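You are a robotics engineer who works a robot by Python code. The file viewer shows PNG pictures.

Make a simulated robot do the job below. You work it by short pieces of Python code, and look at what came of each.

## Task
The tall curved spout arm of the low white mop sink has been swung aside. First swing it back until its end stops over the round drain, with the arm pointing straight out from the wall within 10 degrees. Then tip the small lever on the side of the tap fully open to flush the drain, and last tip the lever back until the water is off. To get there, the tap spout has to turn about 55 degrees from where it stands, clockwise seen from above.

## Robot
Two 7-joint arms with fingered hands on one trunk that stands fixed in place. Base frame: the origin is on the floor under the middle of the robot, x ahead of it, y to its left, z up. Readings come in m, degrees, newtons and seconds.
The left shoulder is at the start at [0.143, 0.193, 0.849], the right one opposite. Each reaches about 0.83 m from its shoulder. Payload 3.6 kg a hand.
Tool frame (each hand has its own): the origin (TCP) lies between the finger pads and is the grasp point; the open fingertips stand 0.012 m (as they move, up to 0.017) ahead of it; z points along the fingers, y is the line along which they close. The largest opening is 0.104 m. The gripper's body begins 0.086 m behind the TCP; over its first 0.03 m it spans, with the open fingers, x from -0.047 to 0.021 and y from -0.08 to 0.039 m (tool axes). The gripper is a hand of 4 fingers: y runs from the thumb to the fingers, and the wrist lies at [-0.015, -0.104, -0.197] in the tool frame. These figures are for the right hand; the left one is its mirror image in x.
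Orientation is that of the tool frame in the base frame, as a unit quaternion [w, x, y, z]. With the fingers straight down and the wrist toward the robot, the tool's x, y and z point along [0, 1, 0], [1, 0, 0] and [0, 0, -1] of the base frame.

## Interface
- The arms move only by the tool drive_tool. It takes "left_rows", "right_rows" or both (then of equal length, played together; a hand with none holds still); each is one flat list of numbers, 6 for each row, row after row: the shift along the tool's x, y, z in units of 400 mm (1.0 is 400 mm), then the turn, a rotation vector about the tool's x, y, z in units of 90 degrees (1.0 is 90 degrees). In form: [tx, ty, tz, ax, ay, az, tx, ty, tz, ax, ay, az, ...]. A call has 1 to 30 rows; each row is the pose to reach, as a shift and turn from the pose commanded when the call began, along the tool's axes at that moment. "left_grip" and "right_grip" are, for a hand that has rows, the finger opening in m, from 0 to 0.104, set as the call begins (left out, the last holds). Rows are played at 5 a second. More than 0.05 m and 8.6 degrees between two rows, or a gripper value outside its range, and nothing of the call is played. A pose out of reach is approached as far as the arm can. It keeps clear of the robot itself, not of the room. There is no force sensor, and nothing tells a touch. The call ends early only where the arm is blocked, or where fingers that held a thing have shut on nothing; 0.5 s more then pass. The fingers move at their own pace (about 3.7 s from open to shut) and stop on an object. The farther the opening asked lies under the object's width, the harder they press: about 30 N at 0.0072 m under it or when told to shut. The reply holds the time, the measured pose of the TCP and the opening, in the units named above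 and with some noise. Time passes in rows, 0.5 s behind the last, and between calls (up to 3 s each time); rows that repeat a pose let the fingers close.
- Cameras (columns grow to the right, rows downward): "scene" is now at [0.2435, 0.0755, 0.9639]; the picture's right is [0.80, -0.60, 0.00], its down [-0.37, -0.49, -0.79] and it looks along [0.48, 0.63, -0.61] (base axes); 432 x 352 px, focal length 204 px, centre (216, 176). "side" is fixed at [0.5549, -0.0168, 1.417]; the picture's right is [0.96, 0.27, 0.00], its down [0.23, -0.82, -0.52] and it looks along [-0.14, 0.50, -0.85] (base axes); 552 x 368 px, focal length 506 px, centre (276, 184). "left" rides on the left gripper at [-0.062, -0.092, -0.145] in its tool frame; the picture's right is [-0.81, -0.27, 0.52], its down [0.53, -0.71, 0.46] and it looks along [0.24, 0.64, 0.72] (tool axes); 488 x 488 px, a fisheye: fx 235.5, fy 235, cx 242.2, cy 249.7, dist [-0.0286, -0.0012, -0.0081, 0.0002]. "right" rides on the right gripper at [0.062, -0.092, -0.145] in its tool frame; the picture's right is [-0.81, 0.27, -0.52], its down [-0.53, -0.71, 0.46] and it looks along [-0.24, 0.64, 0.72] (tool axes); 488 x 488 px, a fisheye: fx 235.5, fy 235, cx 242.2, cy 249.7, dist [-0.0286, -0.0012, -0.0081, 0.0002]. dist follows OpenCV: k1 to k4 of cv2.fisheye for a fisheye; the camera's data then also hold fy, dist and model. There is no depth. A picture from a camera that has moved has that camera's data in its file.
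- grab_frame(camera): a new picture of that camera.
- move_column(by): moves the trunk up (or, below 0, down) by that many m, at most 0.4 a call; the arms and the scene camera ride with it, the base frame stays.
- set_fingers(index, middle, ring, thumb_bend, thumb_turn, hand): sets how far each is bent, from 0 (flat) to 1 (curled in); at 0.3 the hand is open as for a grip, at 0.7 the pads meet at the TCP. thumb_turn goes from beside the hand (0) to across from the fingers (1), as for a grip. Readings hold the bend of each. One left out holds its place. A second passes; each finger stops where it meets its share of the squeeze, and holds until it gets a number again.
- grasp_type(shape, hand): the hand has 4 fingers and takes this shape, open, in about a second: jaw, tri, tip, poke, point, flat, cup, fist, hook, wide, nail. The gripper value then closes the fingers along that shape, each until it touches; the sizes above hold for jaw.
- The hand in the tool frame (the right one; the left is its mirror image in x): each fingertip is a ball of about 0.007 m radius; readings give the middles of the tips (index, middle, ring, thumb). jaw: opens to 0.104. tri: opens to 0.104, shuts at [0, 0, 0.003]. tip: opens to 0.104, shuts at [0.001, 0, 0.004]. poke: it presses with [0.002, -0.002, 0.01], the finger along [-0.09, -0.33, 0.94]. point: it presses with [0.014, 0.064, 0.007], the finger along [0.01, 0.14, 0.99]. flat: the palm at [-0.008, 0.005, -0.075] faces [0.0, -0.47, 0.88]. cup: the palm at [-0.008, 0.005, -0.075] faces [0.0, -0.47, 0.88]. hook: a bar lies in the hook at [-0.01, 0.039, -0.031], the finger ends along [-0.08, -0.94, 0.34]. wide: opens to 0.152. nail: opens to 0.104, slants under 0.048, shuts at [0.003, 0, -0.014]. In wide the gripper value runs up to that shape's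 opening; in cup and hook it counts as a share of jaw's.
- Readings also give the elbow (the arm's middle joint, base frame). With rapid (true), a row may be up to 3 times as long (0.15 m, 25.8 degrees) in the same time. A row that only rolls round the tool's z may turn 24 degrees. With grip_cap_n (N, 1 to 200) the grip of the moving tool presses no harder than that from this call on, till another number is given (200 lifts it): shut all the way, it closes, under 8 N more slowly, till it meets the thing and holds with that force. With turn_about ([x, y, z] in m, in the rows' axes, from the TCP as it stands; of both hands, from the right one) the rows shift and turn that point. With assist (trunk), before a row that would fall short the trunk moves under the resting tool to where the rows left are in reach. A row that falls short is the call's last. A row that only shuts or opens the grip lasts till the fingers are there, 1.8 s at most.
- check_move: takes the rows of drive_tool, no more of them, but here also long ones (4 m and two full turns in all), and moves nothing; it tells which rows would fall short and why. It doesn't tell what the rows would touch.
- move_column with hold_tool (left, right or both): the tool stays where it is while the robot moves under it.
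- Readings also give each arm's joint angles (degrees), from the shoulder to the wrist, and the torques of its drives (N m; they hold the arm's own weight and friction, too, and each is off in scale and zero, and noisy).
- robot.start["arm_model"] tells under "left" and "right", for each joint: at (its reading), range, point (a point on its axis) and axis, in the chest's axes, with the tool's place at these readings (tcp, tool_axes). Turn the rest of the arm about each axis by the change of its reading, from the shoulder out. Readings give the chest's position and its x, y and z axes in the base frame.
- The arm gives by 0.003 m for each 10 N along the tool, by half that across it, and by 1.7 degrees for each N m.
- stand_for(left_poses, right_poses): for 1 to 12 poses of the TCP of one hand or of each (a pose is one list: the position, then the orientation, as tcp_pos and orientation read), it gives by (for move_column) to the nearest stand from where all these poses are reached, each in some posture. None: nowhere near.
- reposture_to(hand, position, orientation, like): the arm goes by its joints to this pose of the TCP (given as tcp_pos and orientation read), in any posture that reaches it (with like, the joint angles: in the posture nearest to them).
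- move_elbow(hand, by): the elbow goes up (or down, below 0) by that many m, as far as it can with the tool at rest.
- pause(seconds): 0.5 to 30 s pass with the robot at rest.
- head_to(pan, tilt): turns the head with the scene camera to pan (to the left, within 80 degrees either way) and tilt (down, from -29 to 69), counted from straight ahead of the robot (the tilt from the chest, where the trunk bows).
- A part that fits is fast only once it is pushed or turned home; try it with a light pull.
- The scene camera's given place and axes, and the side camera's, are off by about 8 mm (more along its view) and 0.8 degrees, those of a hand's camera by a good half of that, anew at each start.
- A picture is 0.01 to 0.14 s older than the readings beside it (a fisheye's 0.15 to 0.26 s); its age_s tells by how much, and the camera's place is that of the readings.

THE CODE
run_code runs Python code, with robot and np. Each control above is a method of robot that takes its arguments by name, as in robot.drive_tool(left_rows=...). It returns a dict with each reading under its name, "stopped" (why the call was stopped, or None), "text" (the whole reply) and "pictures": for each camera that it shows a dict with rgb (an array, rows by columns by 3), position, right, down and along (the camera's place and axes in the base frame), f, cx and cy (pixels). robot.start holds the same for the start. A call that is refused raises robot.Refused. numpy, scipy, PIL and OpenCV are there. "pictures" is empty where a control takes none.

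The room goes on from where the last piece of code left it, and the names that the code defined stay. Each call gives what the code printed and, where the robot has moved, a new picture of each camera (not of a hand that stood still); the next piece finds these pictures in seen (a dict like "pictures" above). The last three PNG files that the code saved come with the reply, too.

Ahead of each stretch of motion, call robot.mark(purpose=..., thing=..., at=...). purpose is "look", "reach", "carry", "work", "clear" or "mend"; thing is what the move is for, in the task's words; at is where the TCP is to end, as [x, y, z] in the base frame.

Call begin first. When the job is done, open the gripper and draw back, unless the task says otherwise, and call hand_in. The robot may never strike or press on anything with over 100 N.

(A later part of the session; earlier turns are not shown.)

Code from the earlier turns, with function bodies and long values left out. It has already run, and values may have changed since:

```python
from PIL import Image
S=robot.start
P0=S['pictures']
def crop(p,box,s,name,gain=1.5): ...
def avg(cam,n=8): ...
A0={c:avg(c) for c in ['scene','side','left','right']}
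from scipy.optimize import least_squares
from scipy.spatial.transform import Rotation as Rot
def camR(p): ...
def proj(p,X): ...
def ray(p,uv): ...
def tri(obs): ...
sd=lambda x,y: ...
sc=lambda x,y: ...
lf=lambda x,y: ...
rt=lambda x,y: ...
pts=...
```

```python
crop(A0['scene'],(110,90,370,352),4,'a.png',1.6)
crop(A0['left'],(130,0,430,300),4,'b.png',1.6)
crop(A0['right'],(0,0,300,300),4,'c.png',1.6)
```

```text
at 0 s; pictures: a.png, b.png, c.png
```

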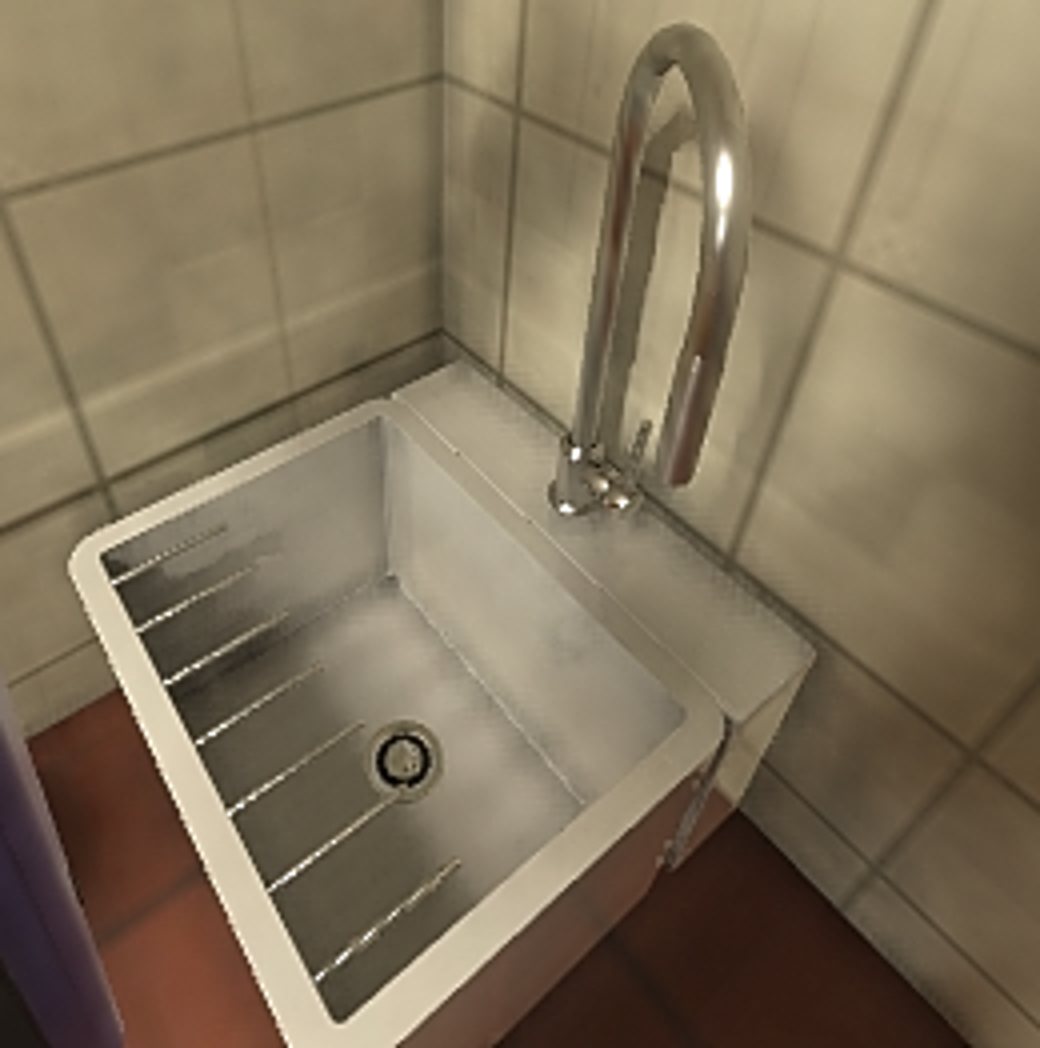

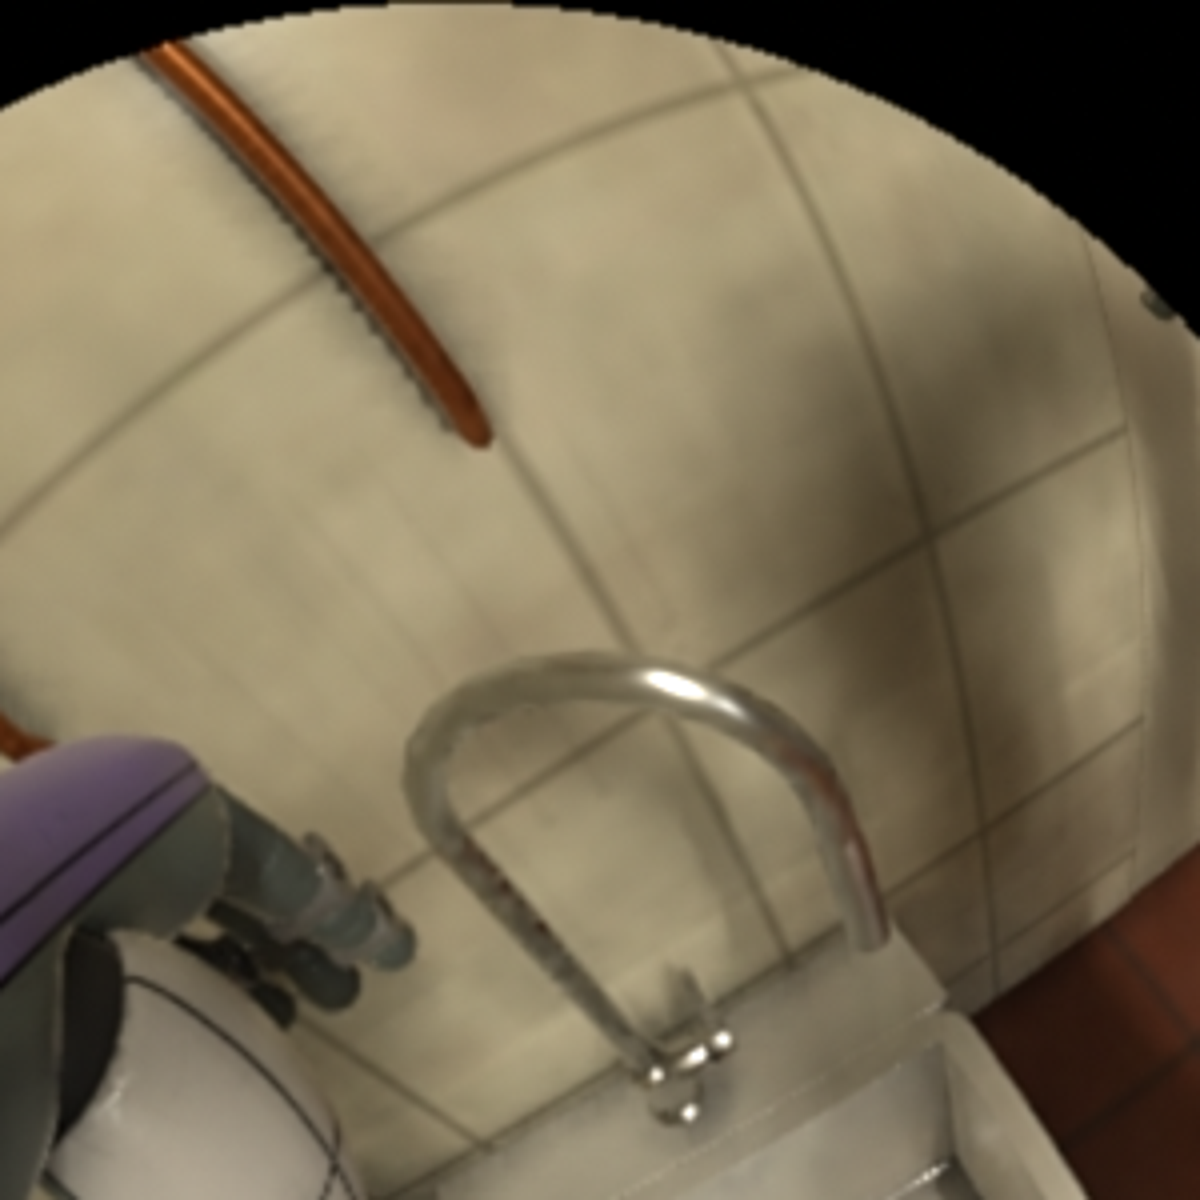

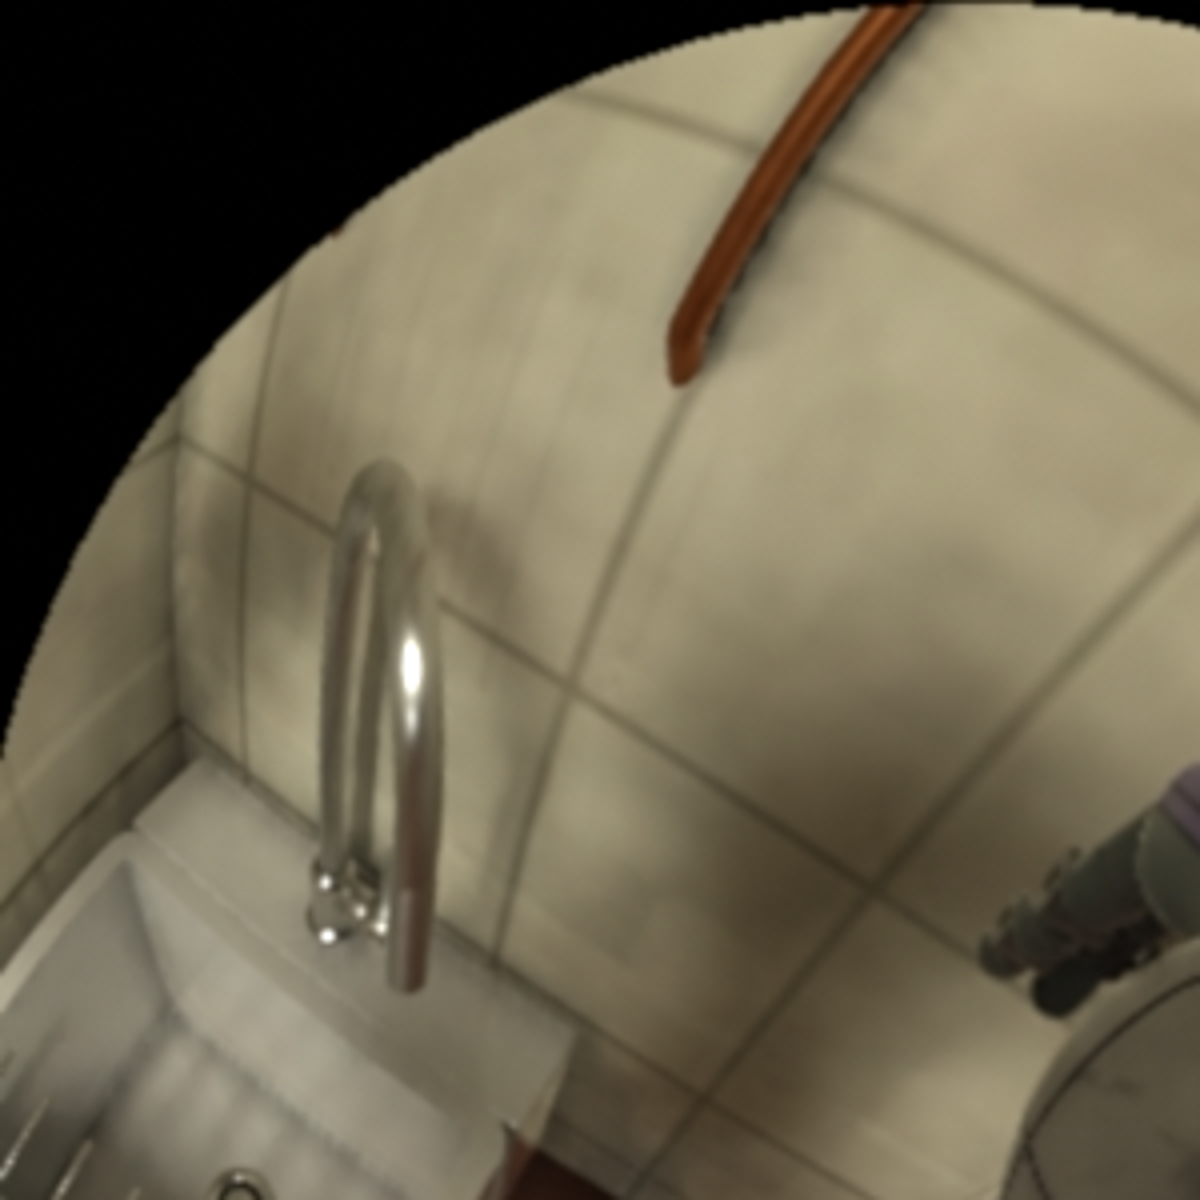

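```python
sc2=lambda x,y:(110+x/4,90+y/4)
lf2=lambda x,y:(130+x/4,y/4)
lf3=lambda x,y:(215+x/5,215+y/5)
rt2=lambda x,y:(x/4,y/4)
sd2=lambda x,y:(160+x/4,130+y/4)
pts.update({
'inLF':dict(side=sd2(340,141),scene=sc2(101,553),left=lf3(352,982)),
'inRF':dict(scene=sc2(339,1024),left=lf3(1003,651),right=rt(283,1085)),
'inLB':dict(side=sd2(838,255),scene=sc2(381,416),left=lf3(200,553),right=rt(128,459)),
'inRB':dict(scene=sc2(688,716),left=lf3(752,226)),
'tileA':dict(scene=sc2(517,110),right=rt2(249,479),side=sd(1012,262)),
'tileB':dict(scene=sc2(837,262),right=rt2(571,688),side=sd(972,712)),
'tileC':dict(left=lf2(930,540),right=rt2(876,887)),
'tileD':dict(left=lf2(982,832),right=rt2(705,1098),scene=sc2(974,755)),
'tileE':dict(left=lf2(790,962),right=rt2(497,963),scene=sc2(731,566),side=sd(728,972)),
'tileF':dict(left=lf2(487,1143),right=rt2(247,778),scene=sc2(501,381)),
'cornerA':dict(right=rt2(180,436),scene=sc2(443,76)),
'cornerB':dict(right=rt2(181,720),scene=sc2(442,331),left=lf(58,776)),
'rod7':dict(right=rt(313,935),scene=sc2(459,860),left=lf3(882,523)),
'rod6':dict(right=rt(249,886),left=lf3(793,577),side=sd2(360,690)),
'rod5':dict(right=rt(191,837),left=lf3(702,633),side=sd2(390,585),scene=sc2(363,723)),
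'rod4':dict(right=rt(138,788),left=lf3(610,685),side=sd2(420,489),scene=sc2(324,665)),
'rod3':dict(right=rt(91,740),left=lf3(519,727),side=sd2(451,398),scene=sc2(288,613)),
'rod2':dict(right=rt(46,698),left=lf3(429,765),side=sd2(479,311),scene=sc2(256,567)),
})
pts['levtip']['left']=(275+425/16,230+205/16)
cams=['scene','side','left','right']
sig={'scene':(.008,.8),'side':(.008,.8),'left':(.0045,.45),'right':(.0045,.45)}
def adj(p,d):
    q=dict(p); R=camR(p); q['position']=p['position']+R.T@d[:3]
    R2=Rot.from_rotvec(d[3:6]).as_matrix()@R
    q['right'],q['down'],q['along']=R2; return q
names=list(pts)
X0=np.array([tri([(A0[c],np.array(uv)) for c,uv in pts[n].items()])[0] for n in names])
def res(v):
    D=v[:24].reshape(4,6); X=v[24:].reshape(-1,3); r=[]
    C={c:adj(A0[c],D[i]) for i,c in enumerate(cams)}
    for i,c in enumerate(cams): r+=list(D[i,:3]/sig[c][0]*1.5)+list(np.degrees(D[i,3:])/sig[c][1]*1.5)
    for n,x in zip(names,X):
        for c,uv in pts[n].items(): r+=list((proj(C[c],x)[0]-uv)/0.5)
    G=dict(zip(names,X))
    def same(ns,ax,s):
        a=np.array([G[n][ax] for n in ns]); return list((a-a.mean())/s)
    r+=same(['inLF','inRF','inLB','inRB'],2,.002)+same(['rod%d'%i for i in range(2,8)],2,.001)+same(['tileA','tileB','tileC','cornerA'],2,.001)+same(['tileD','tileE','tileF','cornerB'],2,.001)
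    for ax in (0,1):
        for pr in (['tileA','tileF'],['tileB','tileE'],['tileC','tileD'],['cornerA','cornerB'],['base','collar']): r+=same(pr,ax,.001)
    return np.array(r)
s=least_squares(res,np.r_[np.zeros(24),X0.ravel()],loss='soft_l1',x_scale=0.01)
DC=dict(zip(cams,s.x[:24].reshape(4,6))); G=dict(zip(names,s.x[24:].reshape(-1,3)))
C0={c:adj(A0[c],DC[c]) for c in cams}
for c in cams: print(c,DC[c][:3].round(4),np.degrees(DC[c][3:]).round(2))
for n in names: print(n,G[n].round(4),{c:tuple((proj(C0[c],G[n])[0]-uv).round(1).tolist()) for c,uv in pts[n].items()})
```

```text
scene [-0.0048 -0.0005  0.0109] [ 0.13  0.63 -0.09]
side [-0.0027  0.001  -0.0026] [-0.12 -0.33 -0.32]
left [ 0.0005 -0.0014  0.0058] [ 0.05 -0.18  0.38]
right [ 0.0009  0.0007 -0.0043] [-0.21 -0.21  0.12]
drain [0.4783 0.4485 0.0336] {'side': (0.1, -0.2), 'scene': (0.3, -0.1), 'left': (0.0, 0.2), 'right': (0.3, 0.2)}
end [0.5774 0.2773 0.5762] {'side': (0.2, 0.0), 'scene': (-0.6, 0.4), 'left': (1.0, -0.3), 'right': (-0.2, -0.6)}
base [0.697  0.4496 0.3166] {'side': (0.3, 0.0), 'scene': (0.2, 0.6), 'left': (0.4, -0.3), 'right': (-0.2, -0.3)}
collar [0.6983 0.4486 0.3925] {'side': (-0.4, -0.2), 'scene': (0.0, 0.9), 'left': (-0.2, 0.0), 'right': (-0.1, -0.4)}
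levtip [0.6987 0.3826 0.4784] {'side': (-0.2, 0.7), 'scene': (-0.1, -1.1), 'left': (-0.3, 0.2)}
ledgeRB [0.7344 0.1984 0.3246] {'scene': (-0.5, -0.0), 'left': (-0.6, -1.1), 'right': (0.2, 2.4)}
ledgeRF [0.6435 0.2014 0.3098] {'scene': (0.5, -0.1), 'left': (0.3, 0.7), 'right': (-0.1, -0.3)}
ledgeLF [0.6408 0.6892 0.3214] {'side': (-0.1, 0.2), 'scene': (0.0, -0.2), 'left': (-0.3, 0.1), 'right': (-0.0, 0.0)}
ledgeLB [0.7404 0.6912 0.3205] {'scene': (-0.1, -0.1), 'left': (0.2, 0.3), 'right': (0.3, -0.2)}
inLF [0.2838 0.6692 0.3186] {'side': (0.3, -0.1), 'scene': (-0.4, 0.7), 'left': (0.0, -0.2)}
inRF [0.2812 0.2301 0.3179] {'scene': (0.1, 0.1), 'left': (0.1, 0.0), 'right': (-0.3, -0.2)}
inLB [0.6115 0.6691 0.3172] {'side': (-0.2, 0.2), 'scene': (0.1, -0.1), 'left': (-0.1, -0.2), 'right': (-0.8, -0.4)}
inRB [0.6102 0.2281 0.3179] {'scene': (0.3, -0.2), 'left': (0.1, 0.3)}
tileA [0.7492 0.6193 0.6582] {'scene': (0.5, 1.3), 'right': (-0.2, 1.7), 'side': (4.4, -72.1)}
tileB [0.7525 0.2979 0.658 ] {'scene': (0.3, -0.3), 'right': (0.0, -0.1), 'side': (-0.6, 0.1)}
tileC [0.7519 0.0765 0.6583] {'left': (-0.4, -0.1), 'right': (-0.1, 0.4)}
tileD [0.752  0.0766 0.3286] {'left': (0.2, 0.2), 'right': (0.3, -0.0), 'scene': (-0.1, -0.1)}
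tileE [0.7514 0.2966 0.3279] {'left': (0.7, -0.3), 'right': (-0.0, -0.1), 'scene': (-0.1, -0.6), 'side': (0.2, -0.4)}
tileF [0.7505 0.6203 0.3293] {'left': (1.3, 0.7), 'right': (0.1, 0.1), 'scene': (0.1, 0.3)}
cornerA [0.756  0.7425 0.6582] {'right': (-0.2, -0.1), 'scene': (0.2, 0.1)}
cornerB [0.7559 0.7425 0.3286] {'right': (0.1, -0.5), 'scene': (-0.0, 0.1), 'left': (0.2, 0.2)}
rod7 [0.399  0.26   0.3072] {'right': (0.1, 0.2), 'scene': (-0.1, 0.2), 'left': (-1.1, -0.2)}
rod6 [0.4003 0.323  0.307 ] {'right': (0.4, 0.1), 'left': (-0.6, -0.1), 'side': (-0.2, -0.1)}
rod5 [0.3995 0.3868 0.307 ] {'right': (-0.1, 0.4), 'left': (-0.2, -0.2), 'side': (-0.0, 0.2), 'scene': (-0.3, -0.4)}
rod4 [0.3999 0.4501 0.3069] {'right': (-0.1, 0.5), 'left': (-0.0, -0.6), 'side': (0.1, 0.0), 'scene': (-0.5, -0.3)}
rod3 [0.4014 0.513  0.307 ] {'right': (-0.0, 0.4), 'left': (-0.1, -0.1), 'side': (0.0, 0.0), 'scene': (0.0, -0.2)}
rod2 [0.4016 0.5759 0.307 ] {'right': (0.8, -0.5), 'left': (0.0, 0.7), 'side': (-0.2, 0.1), 'scene': (0.1, -0.2)}
at 0 s; pictures: none, as the robot has not moved
```

```python
del pts['tileA']['side']
s=least_squares(res,s.x,loss='soft_l1',x_scale=0.01)
DC=dict(zip(cams,s.x[:24].reshape(4,6))); G=dict(zip(names,s.x[24:].reshape(-1,3)))
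C0={c:adj(A0[c],DC[c]) for c in cams}
for c in cams: print(c,DC[c][:3].round(4),np.degrees(DC[c][3:]).round(2))
for n in names: print(n,G[n].round(4))
print('hub',tri([(C0['side'],np.array((365+400/16,250+760/16))),(C0['scene'],np.array((235+490/16,180+545/16))),(C0['left'],np.array((275+555/16,230+470/16)))]))
AX=(G['base'][:2]+G['collar'][:2])/2
v=G['end'][:2]-AX; RS=np.linalg.norm(v); a0=np.degrees(np.arctan2(-v[1],-v[0])); print(AX,RS,a0)
def spout(ang,z0=0.66,n=24):
    u=-np.array([np.cos(np.radians(ang)),np.sin(np.radians(ang))]);R=RS/2
    L=[(0,z) for z in np.linspace(0.39,z0,14)]+[(R-R*np.cos(t),z0+R*np.sin(t)) for t in np.linspace(0,np.pi,n)]+[(RS,z) for z in np.linspace(z0,G['end'][2],6)]
    return np.array([[*(AX+u*r),z] for r,z in L])
from PIL import ImageDraw
def over(p,box,s,name,Xs,gain=1.5,rad=2):
    im=Image.fromarray(np.clip(p['rgb'].astype(float)*gain,0,255).astype(np.uint8)).crop(box)
    im=im.resize((im.width*s,im.height*s),Image.BICUBIC); d=ImageDraw.Draw(im)
    for X,col in Xs:
        for u,v in proj(p,X):
            x=(u-box[0])*s;y=(v-box[1])*s; d.ellipse((x-rad,y-rad,x+rad,y+rad),fill=col)
    im.save(name)
L=[(spout(a0,0.64),'red'),(spout(a0,0.66),'cyan')]
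over(C0['side'],(260,160,480,368),4,'a.png',L)
over(C0['scene'],(180,80,330,300),4,'b.png',L)
over(C0['left'],(215,145,435,365),4,'c.png',L)
```

```text
scene [-0.0061  0.0002  0.0097] [ 0.01  0.63 -0.11]
side [-0.0017  0.003  -0.0009] [-0.26 -0.3  -0.29]
left [-0.0002 -0.0011  0.0045] [ 0.08 -0.08  0.32]
right [ 0.0016  0.0007 -0.0059] [-0.24 -0.17  0.03]
drain [0.4782 0.4511 0.0324]
end [0.5777 0.2784 0.5755]
base [0.697  0.4513 0.3167]
collar [0.6984 0.4502 0.3925]
levtip [0.6987 0.384  0.4784]
ledgeRB [0.7356 0.1997 0.3228]
ledgeRF [0.6442 0.2027 0.3079]
ledgeLF [0.6408 0.691  0.3219]
ledgeLB [0.7414 0.6943 0.3201]
inLF [0.2833 0.672  0.3172]
inRF [0.2804 0.2315 0.3167]
inLB [0.6118 0.6718 0.3163]
inRB [0.6105 0.2294 0.3166]
tileA [0.7564 0.6294 0.6586]
tileB [0.753  0.2988 0.658 ]
tileC [0.7533 0.0767 0.658 ]
tileD [0.7538 0.0771 0.3251]
tileE [0.7524 0.2985 0.3248]
tileF [0.7564 0.6289 0.3249]
cornerA [0.7586 0.7477 0.6581]
cornerB [0.7587 0.7478 0.3251]
rod7 [0.3986 0.2615 0.3055]
rod6 [0.4002 0.325  0.3053]
rod5 [0.3994 0.389  0.3053]
rod4 [0.3997 0.4524 0.3052]
rod3 [0.4012 0.5156 0.3053]
rod2 [0.4015 0.5786 0.3053]
hub (array([0.69459727, 0.39013063, 0.37848425]), [array([0.2, 0.6]), array([-0.2, -0.3]), array([0.1, 0.2])])
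[0.6976989  0.45072372] 0.2099555333346334 55.13849803552176
at 0 s; pictures: a.png, b.png, c.png
```

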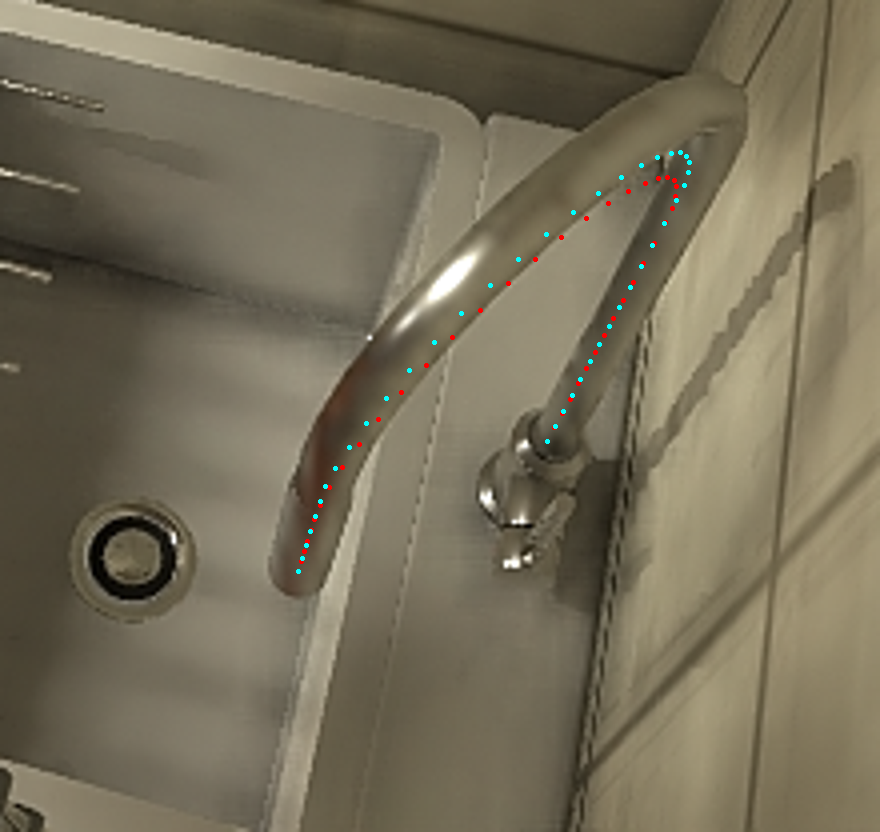

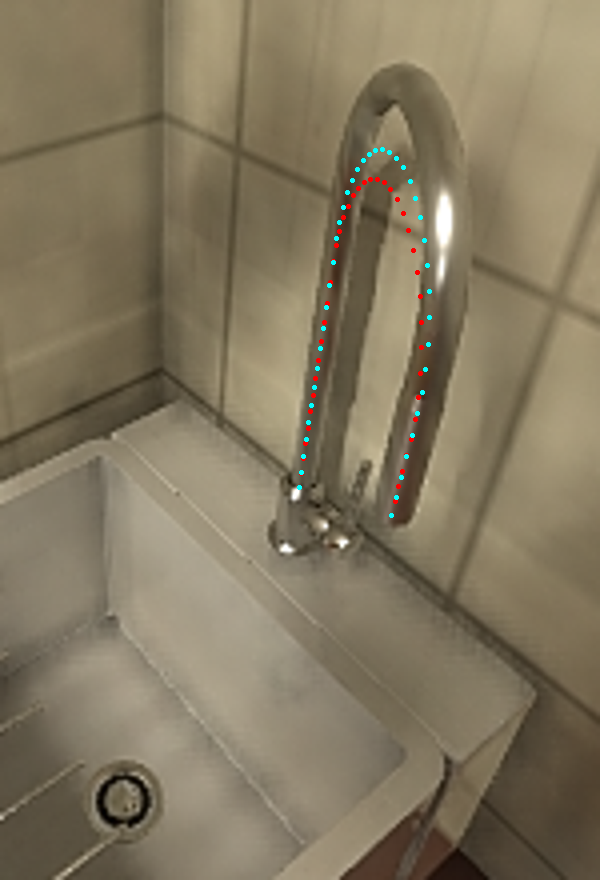

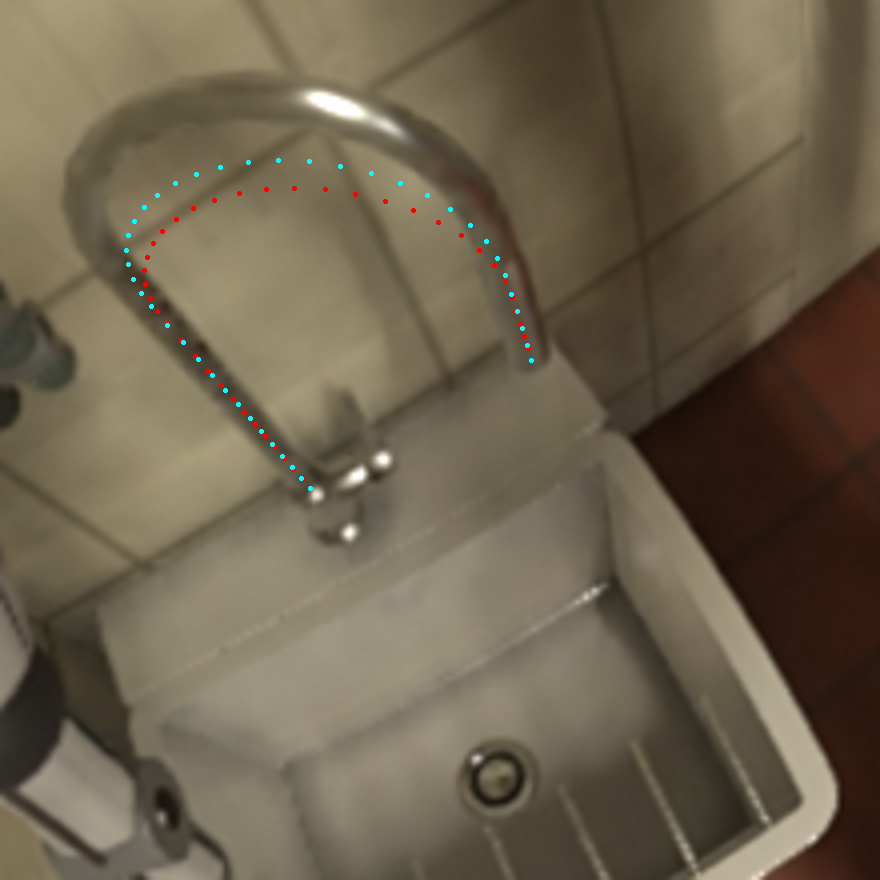

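```python
def onplane(p,uv,P,n):
    d=ray(p,uv); return p['position']+d*((P-p['position'])@n)/(d@n)
def uvec(a): return -np.array([np.cos(np.radians(a)),np.sin(np.radians(a)),0])
u=uvec(a0); nn=np.cross([0,0,1],u); A3=np.r_[AX,0]
prof=[]
for x,y in [(300,475),(200,360),(125,272),(98,240),(86,200),(97,160),(135,125),(190,103),(255,95),(335,103),(400,130),(450,168),(485,215),(508,270),(529,360)]:
    X=onplane(C0['left'],(215+x/4,145+y/4),A3,nn); prof.append(((X-A3)@u,X[2])); print(np.round(prof[-1],3))
L=[(spout(a0,0.70),'red'),(np.array([A3+u*r+[0,0,z] for r,z in prof]),'cyan')]
over(C0['side'],(260,160,480,368),4,'a.png',L)
over(C0['scene'],(180,80,330,300),4,'b.png',L)
over(C0['right'],(20,100,170,300),4,'c.png',L)
```

```text
[0.001 0.417]
[0.001 0.597]
[0.003 0.696]
[0.004 0.727]
[0.017 0.759]
[0.041 0.785]
[0.072 0.802]
[0.104 0.808]
[0.134 0.804]
[0.165 0.792]
[0.187 0.77 ]
[0.202 0.743]
[0.21  0.708]
[0.212 0.664]
[0.208 0.576]
at 0 s; pictures: a.png, b.png, c.png
```

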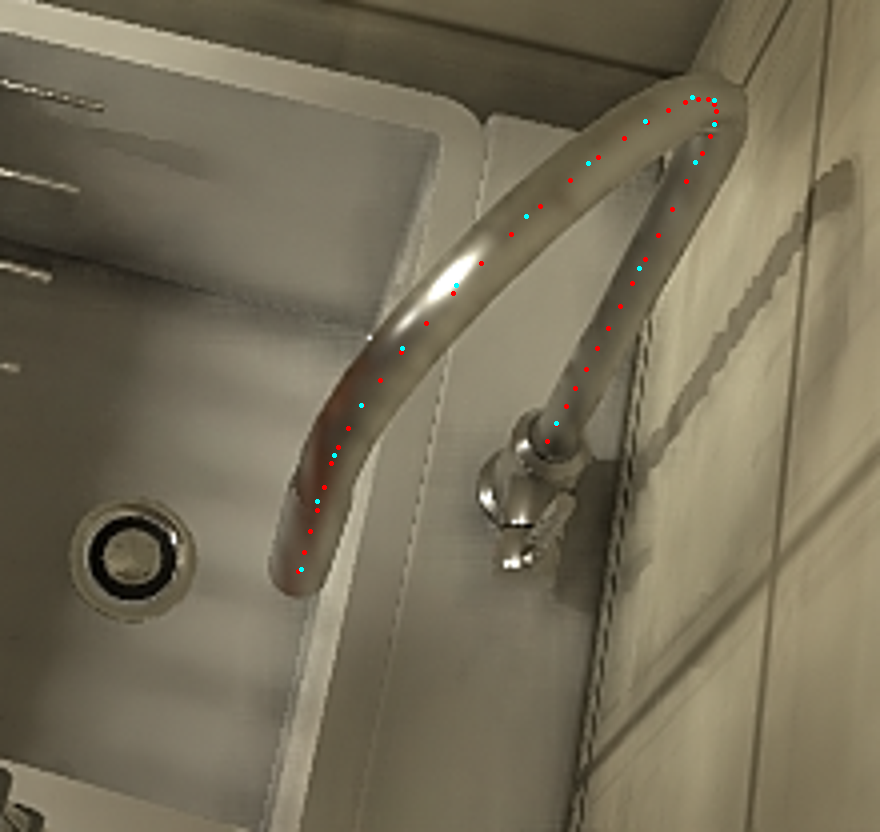

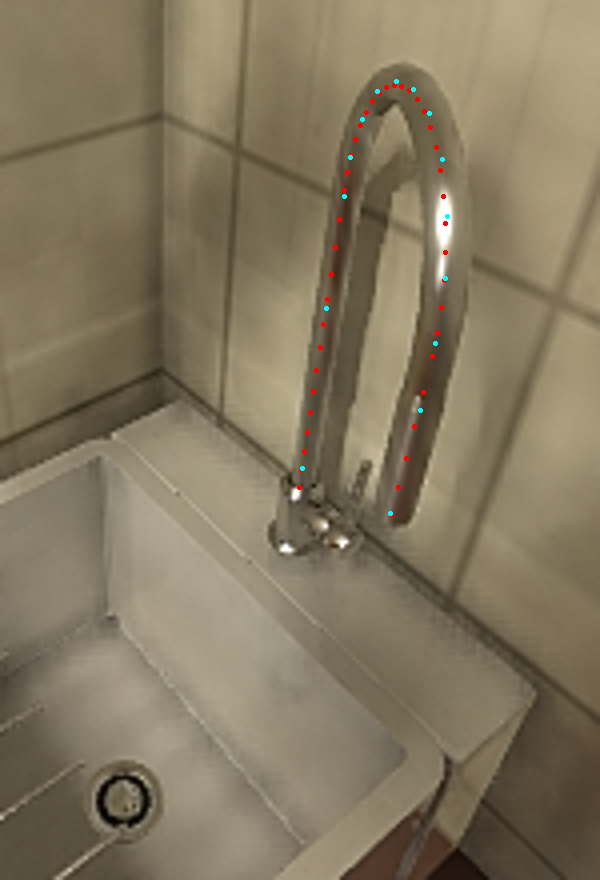

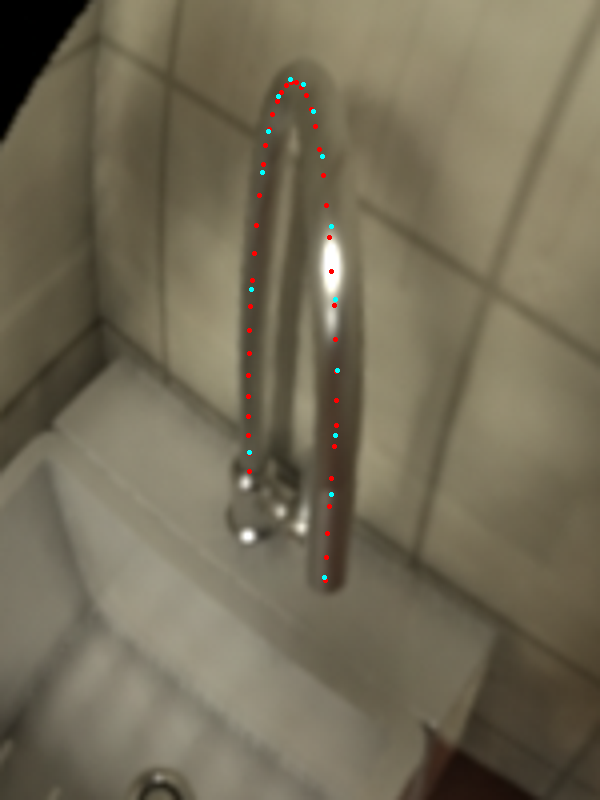

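```python
from scipy.spatial.transform import Slerp
AM=S['arm_model']['left']
def q2R(q): return Rot.from_quat([q[1],q[2],q[3],q[0]]).as_matrix()
def R2q(R): q=Rot.from_matrix(R).as_quat(); return [q[3],q[0],q[1],q[2]]
def fk(q,st,AM=AM):
    R=np.eye(3);t=np.zeros(3);J=[]
    for i in range(7):
        p=np.array(AM['point'][i]);a=np.array(AM['axis'][i]);a/=np.linalg.norm(a)
        J.append(R@p+t)
        Ri=Rot.from_rotvec(a*np.radians(q[i]-AM['at'][i])).as_matrix()
        t=t+R@(p-Ri@p);R=R@Ri
    Cc=np.array(st['chest axes']).T;cp=np.array(st['chest position'])
    return cp+Cc@(R@AM['tcp']+t),Cc@R@np.array(AM['tool_axes']).T,cp+np.array(J)@Cc.T
print(fk(S['left_joint angles'],S))
lo,hi=np.array(AM['range']).T
def ik(p,R,q0,st):
    def f(q):
        a,b,_=fk(q,st); return np.r_[(a-p)*1000,Rot.from_matrix(R.T@b).as_rotvec()*300,(q-q0)*0.02]
    s=least_squares(f,np.clip(q0,lo+.01,hi-.01),bounds=(lo,hi)); return s.x,np.linalg.norm(s.fun[:6])
def side_R(yaw,pitch,roll=0):
    y,p=np.radians([yaw,pitch]); z=np.array([np.cos(y)*np.cos(p),np.sin(y)*np.cos(p),-np.sin(p)]); yy=np.array([-np.sin(y),np.cos(y),0])
    return np.c_[np.cross(yy,z),yy,z]@Rot.from_rotvec([0,0,np.radians(roll)]).as_matrix()
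cmd=[np.array(S['left_tcp_pos']),q2R(S['left_orientation'])]
def rows(poses,base=None):
    p0,R0=base or cmd; out=[]
    for p,R in poses: out+=list(R0.T@(p-p0)/0.4)+list(Rot.from_matrix(R0.T@R).as_rotvec()/(np.pi/2))
    return [float(x) for x in out]
def steps(poses,base=None):
    P=[base or cmd]+list(poses)
    return max(np.linalg.norm(a[0]-b[0]) for a,b in zip(P,P[1:])),max(np.degrees(Rot.from_matrix(a[1].T@b[1]).magnitude()) for a,b in zip(P,P[1:]))
def bez(Ps,t):
    Ps=[np.array(p,float) for p in Ps]
    while len(Ps)>1: Ps=[a*(1-t)+b*t for a,b in zip(Ps,Ps[1:])]
    return Ps[0]
def slerp(Ra,Rb,t): return Ra@Rot.from_rotvec(Rot.from_matrix(Ra.T@Rb).as_rotvec()*np.clip(t,0,1)).as_matrix()
def sim(poses,st,q=None,every=3):
    q=np.array(st['left_joint angles']) if q is None else q
    for i,(p,R) in enumerate(poses):
        q,e=ik(p,R,q,st); J=fk(q,st)[2]
        if i%every==0 or i==len(poses)-1: print(i,p.round(3),q.round(0),round(e,1),'elb',J[3].round(2),'wr',J[5].round(2),'cam',(p+R@[-.062,-.092,-.145]).round(2))
    return q
def gpose(ang,zg,yaw0,pitch): return A3+uvec(ang)*RS+[0,0,zg],side_R(yaw0+ang-a0,pitch)
for yaw0,pitch in [(20,25),(35,25)]:
    pg,Rg=gpose(a0,0.72,yaw0,pitch); pre=pg-0.06*Rg[:,2]
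    path=[(bez([cmd[0],cmd[0]+[0.04,-0.03,-0.13],pre-0.04*Rg[:,2],pre],t),slerp(cmd[1],Rg,t*1.1)) for t in np.linspace(0,1,17)[1:]]
    path+=[(pg-0.03*Rg[:,2],Rg),(pg,Rg)]+[gpose(a,0.72,yaw0,pitch) for a in np.linspace(a0,0,9)[1:]]
    print(steps(path)); sim(path,S)
    print(robot.check_move(left_rows=rows(path))['text'])
crop(A0['side'],(150,0,330,120),6,'a.png',1.8)
crop(A0['scene'],(100,0,220,90),8,'b.png',1.8)
```

```text
(array([0.38814647, 0.43213705, 0.90481159]), array([[ 9.19210306e-04,  9.99956313e-01,  7.42591068e-04],
       [ 1.00000017e+00, -8.56704408e-04,  9.30527734e-05],
       [ 1.04813419e-04,  7.42239722e-04, -9.99956214e-01]]), array([[0.14253784, 0.123994  , 0.849706  ],
       [0.14256504, 0.191994  , 0.849706  ],
       [0.14181515, 0.2852983 , 0.84212637],
       [0.15350522, 0.5051895 , 0.84997214],
       [0.19844059, 0.5055095 , 0.93556743],
       [0.28363932, 0.44715496, 1.10202777],
       [0.31671487, 0.44717368, 1.05813544]]))
(np.float64(0.03), np.float64(8.406685546753723))
0 [0.397 0.426 0.882] [  39.   79.   68.  119.   92. -112.   27.] 0.0 elb [0.15 0.5  0.82] wr [0.28 0.44 1.07] cam [0.3  0.36 1.02]
3 [0.423 0.391 0.827] [  37.   66.   65.  140.   75. -105.   53.] 0.0 elb [0.14 0.49 0.75] wr [0.26 0.38 0.98] cam [0.32 0.31 0.96]
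6 [0.451 0.346 0.791] [  64.   55.   32.  144.   49. -115.   72.] 52.8 elb [0.22 0.46 0.7 ] wr [0.31 0.34 0.95] cam [0.35 0.25 0.91]
9 [0.479 0.301 0.769] [ 156.   68. -100.  144.   42. -115.  152.] 74.9 elb [0.28 0.47 0.89] wr [0.38 0.2  0.89] cam [0.39 0.19 0.89]
12 [0.505 0.269 0.755] [ 146.   68. -101.  144.   30. -115.  172.] 83.4 elb [0.28 0.47 0.87] wr [0.38 0.2  0.85] cam [0.43 0.15 0.87]
15 [0.527 0.26  0.745] [  98.   69.  -62.  144.    7. -115.  172.] 110.4 elb [0.26 0.47 0.78] wr [0.38 0.21 0.8 ] cam [0.46 0.14 0.86]
18 [0.558 0.294 0.72 ] [ 101.   66.  -68.  139.    4. -115.  172.] 52.1 elb [0.27 0.47 0.77] wr [0.4  0.2  0.78] cam [0.48 0.18 0.84]
21 [0.512 0.354 0.72 ] [ 162.   92. -135.  144.    3.  -82.  172.] 42.0 elb [0.16 0.5  0.83] wr [0.35 0.29 0.78] cam [0.4  0.28 0.84]
24 [0.489 0.426 0.72 ] [ 135.  123. -104.  138.   14.  -28.  147.] 0.0 elb [-0.    0.47  0.84] wr [0.28 0.42 0.79] cam [0.35 0.39 0.84]
25 [0.488 0.451 0.72 ] [125. 123. -97. 128.  17. -10. 145.] 0.0 elb [-0.    0.47  0.87] wr [0.28 0.47 0.79] cam [0.35 0.44 0.84]
left hand would fall short: row 5, 6, 7, 8, 9, 10, 11, 12, 13, 14, 15, 16, 17, 18, 19, 20, 21, 22, 23, 24 (row 5: joint 4 at its end (1 is at the shoulder); short by 0.009 m and 3.0 degrees; another posture of the arm reaches the last pose; with assist the robot looks for a place from which the rows are in reach)
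left fingertips at the last pose, as now bent (base frame): [[0.525, 0.496, 0.724], [0.521, 0.5, 0.708], [0.512, 0.507, 0.695], [0.455, 0.402, 0.719]]
(np.float64(0.029999999999999995), np.float64(9.234025971061781))
0 [0.397 0.426 0.882] [  39.   79.   69.  120.   91. -112.   27.] 0.0 elb [0.15 0.5  0.82] wr [0.28 0.43 1.07] cam [0.3  0.36 1.02]
3 [0.424 0.388 0.827] [  37.   67.   64.  143.   71. -106.   57.] 0.0 elb [0.14 0.49 0.75] wr [0.26 0.36 0.98] cam [0.33 0.3  0.95]
6 [0.455 0.338 0.791] [  74.   69.    9.  144.   46. -115.   92.] 65.7 elb [0.22 0.48 0.77] wr [0.34 0.29 0.95] cam [0.37 0.23 0.91]
9 [0.485 0.289 0.769] [ 170.   58. -124.  144.   45. -115.  172.] 61.3 elb [0.31 0.44 0.94] wr [0.38 0.18 0.86] cam [0.41 0.16 0.88]
12 [0.512 0.254 0.755] [ 147.   71. -102.  143.   31. -115.  172.] 135.4 elb [0.27 0.48 0.87] wr [0.39 0.21 0.85] cam [0.47 0.12 0.87]
15 [0.533 0.247 0.745] [  70.   -8.  -24.  125.  -86. -115.  106.] 0.0 elb [0.29 0.14 0.58] wr [0.44 0.06 0.82] cam [0.5  0.11 0.86]
18 [0.558 0.294 0.72 ] [  65.   -1.  -16.  128.  -71. -106.  109.] 0.0 elb [0.27 0.18 0.57] wr [0.44 0.11 0.79] cam [0.51 0.16 0.84]
21 [0.512 0.354 0.72 ] [  52.   26.   -3.  144.  -31. -102.  114.] 29.5 elb [0.2  0.33 0.57] wr [0.37 0.22 0.78] cam [0.42 0.25 0.84]
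24 [0.489 0.426 0.72 ] [ 22.  32.  44. 144.  24. -68. 100.] 8.2 elb [0.06 0.38 0.61] wr [0.29 0.37 0.79] cam [0.37 0.36 0.84]
25 [0.488 0.451 0.72 ] [ 17.  34.  53. 138.  39. -60.  91.] 0.0 elb [0.04 0.39 0.63] wr [0.28 0.42 0.79] cam [0.36 0.4  0.84]
left hand would fall short: row 5, 6, 7, 8, 9, 10, 11, 12, 13, 14, 15, 16, 17, 18, 19, 20, 21, 22, 23, 24, 25 (row 5: joint 4 at its end (1 is at the shoulder); short by 0.022 m and 9.0 degrees; another posture of the arm reaches the last pose; with assist the robot looks for a place from which the rows are in reach)
left fingertips at the last pose, as now bent (base frame): [[0.512, 0.504, 0.724], [0.507, 0.507, 0.708], [0.497, 0.512, 0.694], [0.469, 0.395, 0.719]]
at 0 s; pictures: scene, side, a.png, b.png
```

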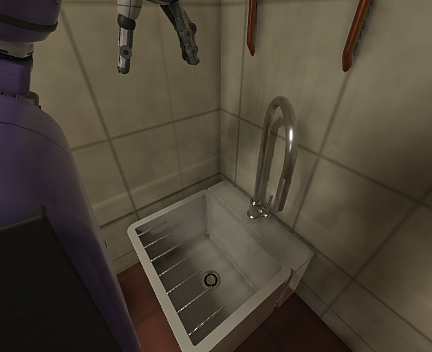

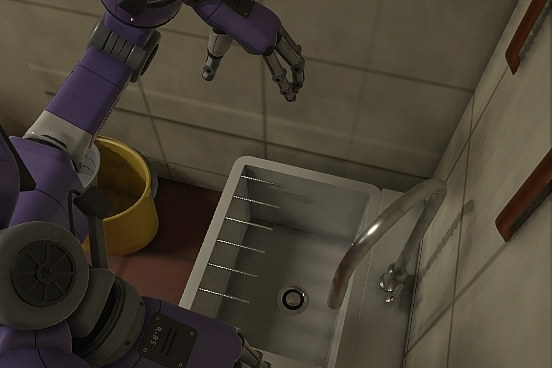

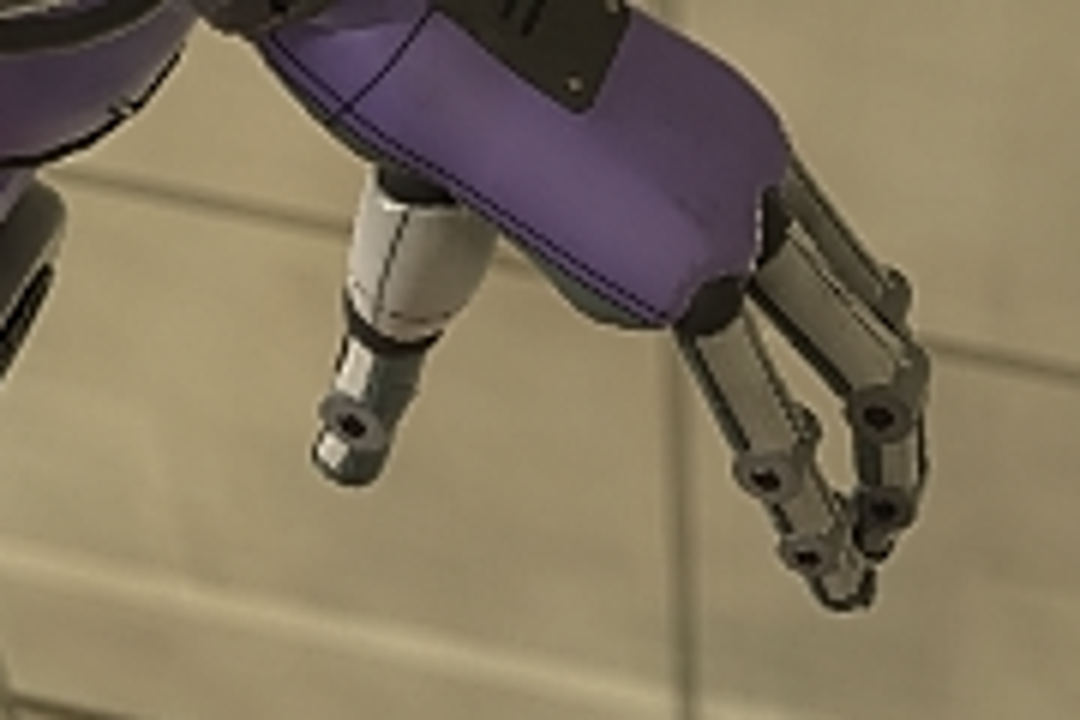

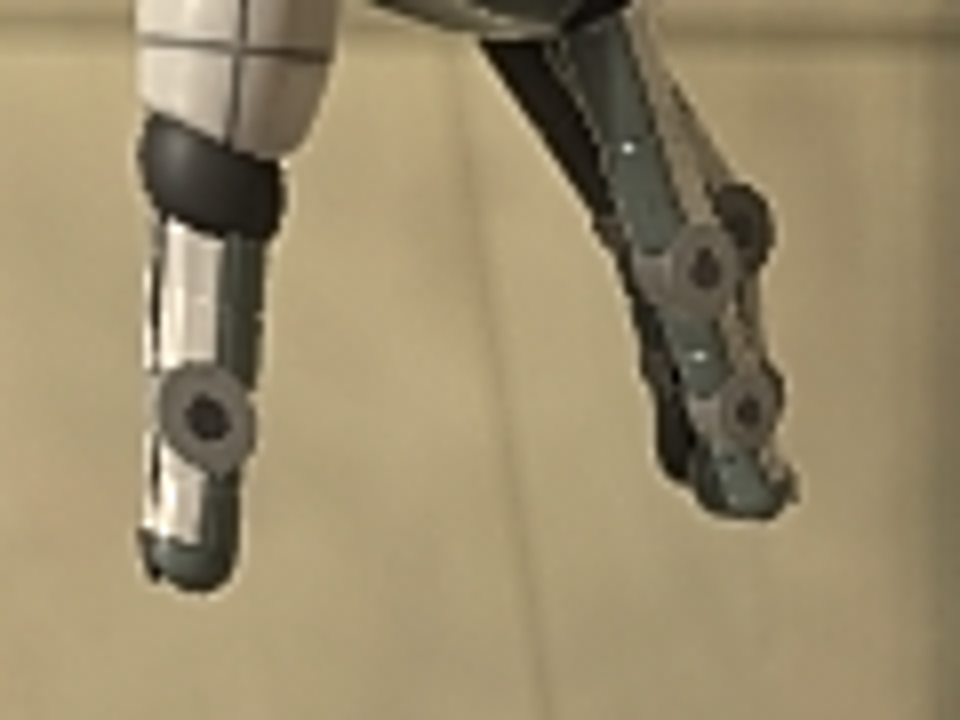

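```python
Z0=0.703
def arcpose(ang,phi,psi,sgn=1,deep=0.0):
    u=uvec(ang); up=np.array([0,0,1.]); f=np.radians(phi); R=RS/2
    out=u*np.cos(f)+up*np.sin(f); tan=-u*np.sin(f)+up*np.cos(f)
    p=A3+u*R+up*Z0+out*R
    x=tan*sgn; z=-out; y=np.cross(z,x)
    M=np.c_[x,y,z]@Rot.from_rotvec([np.radians(psi),0,0]).as_matrix()
    return p+deep*M[:,2],M
def ikm(p,R,q0,st):
    def f(q):
        a,b,_=fk(q,st); m=np.minimum(q-lo,hi-q)
        return np.r_[(a-p)*1000,Rot.from_matrix(R.T@b).as_rotvec()*300,(q-q0)*0.02,np.maximum(0,15-m)*0.05]
    s=least_squares(f,np.clip(q0,lo+.01,hi-.01),bounds=(lo,hi),max_nfev=30); return s.x,np.linalg.norm(s.fun[:6])
for phi in (0,30,50,70):
  for psi in (-20,0,20,40):
    pg,Rg=arcpose(a0,phi,psi)
    path=[(cmd[0]*(1-t)+pg*t,slerp(cmd[1],Rg,t)) for t in (.33,.66,1)]+[arcpose(a,phi,psi) for a in (37,18,0)]
    q=np.array(S['left_joint angles']); Q=[];E=[]
    for p,R in path:
        q,e=ikm(p,R,q,S);Q.append(q);E.append(e)
    J=fk(q,S)[2]; J2=fk(Q[2],S)[2]
    print(phi,psi,'rot',round(np.degrees(Rot.from_matrix(cmd[1].T@Rg).magnitude())),'err',round(max(E),1),Q[2].round(0),Q[-1].round(0),'elb',J2[3].round(2),J[3].round(2),'wr',J2[5].round(2),J[5].round(2))
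```

```text
0 -20 rot 102 err 44.7 [ 36.  47.  -8. 141. -19. -44. -31.] [-13.  71.  47.  84.  -5.  77. -14.] elb [0.14 0.42 0.63] [0.09 0.49 0.79] wr [0.36 0.25 0.72] [0.34 0.62 0.72]
0 0 rot 95 err 34.3 [ -31.  131.   41.  138.  -14. -107.   34.] [   5.  132.  -51.  105.  -99. -101.  104.] elb [0.36 0.42 0.88] [0.28 0.44 0.98] wr [0.38 0.18 0.72] [0.29 0.56 0.72]
0 20 rot 91 err 22.9 [ -24.  147.   40.  127.   18. -115.   48.] [  7. 136. -52. 122. -80. -98.  94.] elb [0.41 0.35 0.92] [0.29 0.42 1.  ] wr [0.43 0.13 0.73] [0.27 0.48 0.72]
0 40 rot 90 err 65.5 [ -25.  147.   46.  115.   33. -115.   46.] [  7. 138. -44. 136. -55. -98.  83.] elb [0.41 0.34 0.92] [0.29 0.42 1.01] wr [0.49 0.13 0.75] [0.27 0.4  0.72]
30 -20 rot 76 err 0.1 [ 15.  97.  27. 141.  15. -49.  21.] [  36.   65.   41.   84.  133.  -92. -129.] elb [0.19 0.5  0.88] [0.15 0.48 0.74] wr [0.38 0.28 0.84] [0.38 0.62 0.84]
30 0 rot 69 err 0.3 [ -2. 117.  46. 139.  30. -76.  31.] [  20.   61.   58.  105.  117.  -75. -115.] elb [0.27 0.46 0.94] [0.1  0.48 0.72] wr [0.41 0.22 0.87] [0.34 0.56 0.87]
30 20 rot 66 err 0.5 [ -6. 134.  51. 128.  48. -92.  37.] [ 13.  58.  63. 123.  93. -65. -94.] elb [0.34 0.4  0.98] [0.08 0.47 0.72] wr [0.46 0.16 0.88] [0.32 0.48 0.88]
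30 40 rot 68 err 7.2 [ -12.  146.   55.  111.   62. -104.   36.] [ 74. 130. -47. 136.  18. -17.   9.] elb [0.38 0.35 0.98] [0.07 0.45 1.02] wr [0.52 0.11 0.88] [0.32 0.4  0.88]
50 -20 rot 60 err 0.0 [ 15.  94.  41. 129.  57. -42.   2.] [  18.   92.   36.   71.  154.  -89. -125.] elb [0.18 0.5  0.87] [0.18 0.5  0.87] wr [0.41 0.33 0.91] [0.44 0.62 0.91]
50 0 rot 53 err 0.0 [  7. 111.  50. 125.  62. -62.  14.] [  19.   83.   52.   92.  124.  -81. -103.] elb [0.24 0.48 0.94] [0.15 0.5  0.83] wr [0.45 0.27 0.94] [0.41 0.56 0.94]
50 20 rot 51 err 0.0 [  2. 127.  53. 114.  72. -78.  18.] [ 88. 107. -33. 108. 120. -55. -92.] elb [0.3  0.43 0.99] [0.11 0.49 0.92] wr [0.5  0.22 0.96] [0.39 0.48 0.96]
50 40 rot 57 err 0.0 [ -7. 140.  58.  99.  79. -95.  16.] [ 72. 113. -19. 121.  91. -52. -60.] elb [0.35 0.37 0.99] [0.12 0.48 0.96] wr [0.56 0.18 0.96] [0.4  0.4  0.96]
70 -20 rot 47 err 0.1 [ 17.  98.  42. 110.  96. -40. -18.] [ -16.  112.   64.   45.  157. -104. -113.] elb [0.19 0.5  0.9 ] [0.27 0.47 0.91] wr [0.46 0.4  0.95] [0.52 0.62 0.95]
70 0 rot 40 err 0.0 [  6. 112.  54. 104.  94. -59.  -7.] [ -2. 106.  61.  68. 135. -91. -99.] elb [0.24 0.47 0.95] [0.23 0.48 0.91] wr [0.5  0.35 0.99] [0.5  0.56 0.99]
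70 20 rot 42 err 0.0 [  0. 126.  57.  92.  96. -76.  -5.] [  3. 105.  62.  84. 114. -87. -84.] elb [0.3  0.43 0.98] [0.22 0.49 0.92] wr [0.56 0.3  1.01] [0.5  0.48 1.01]
70 40 rot 51 err 0.0 [ -9. 139.  61.  76.  96. -94.  -6.] [  1. 107.  65.  97.  94. -89. -68.] elb [0.36 0.38 0.99] [0.23 0.48 0.92] wr [0.62 0.26 1.01] [0.5  0.4  1.01]
at 0 s; pictures: none, as the robot has not moved
```

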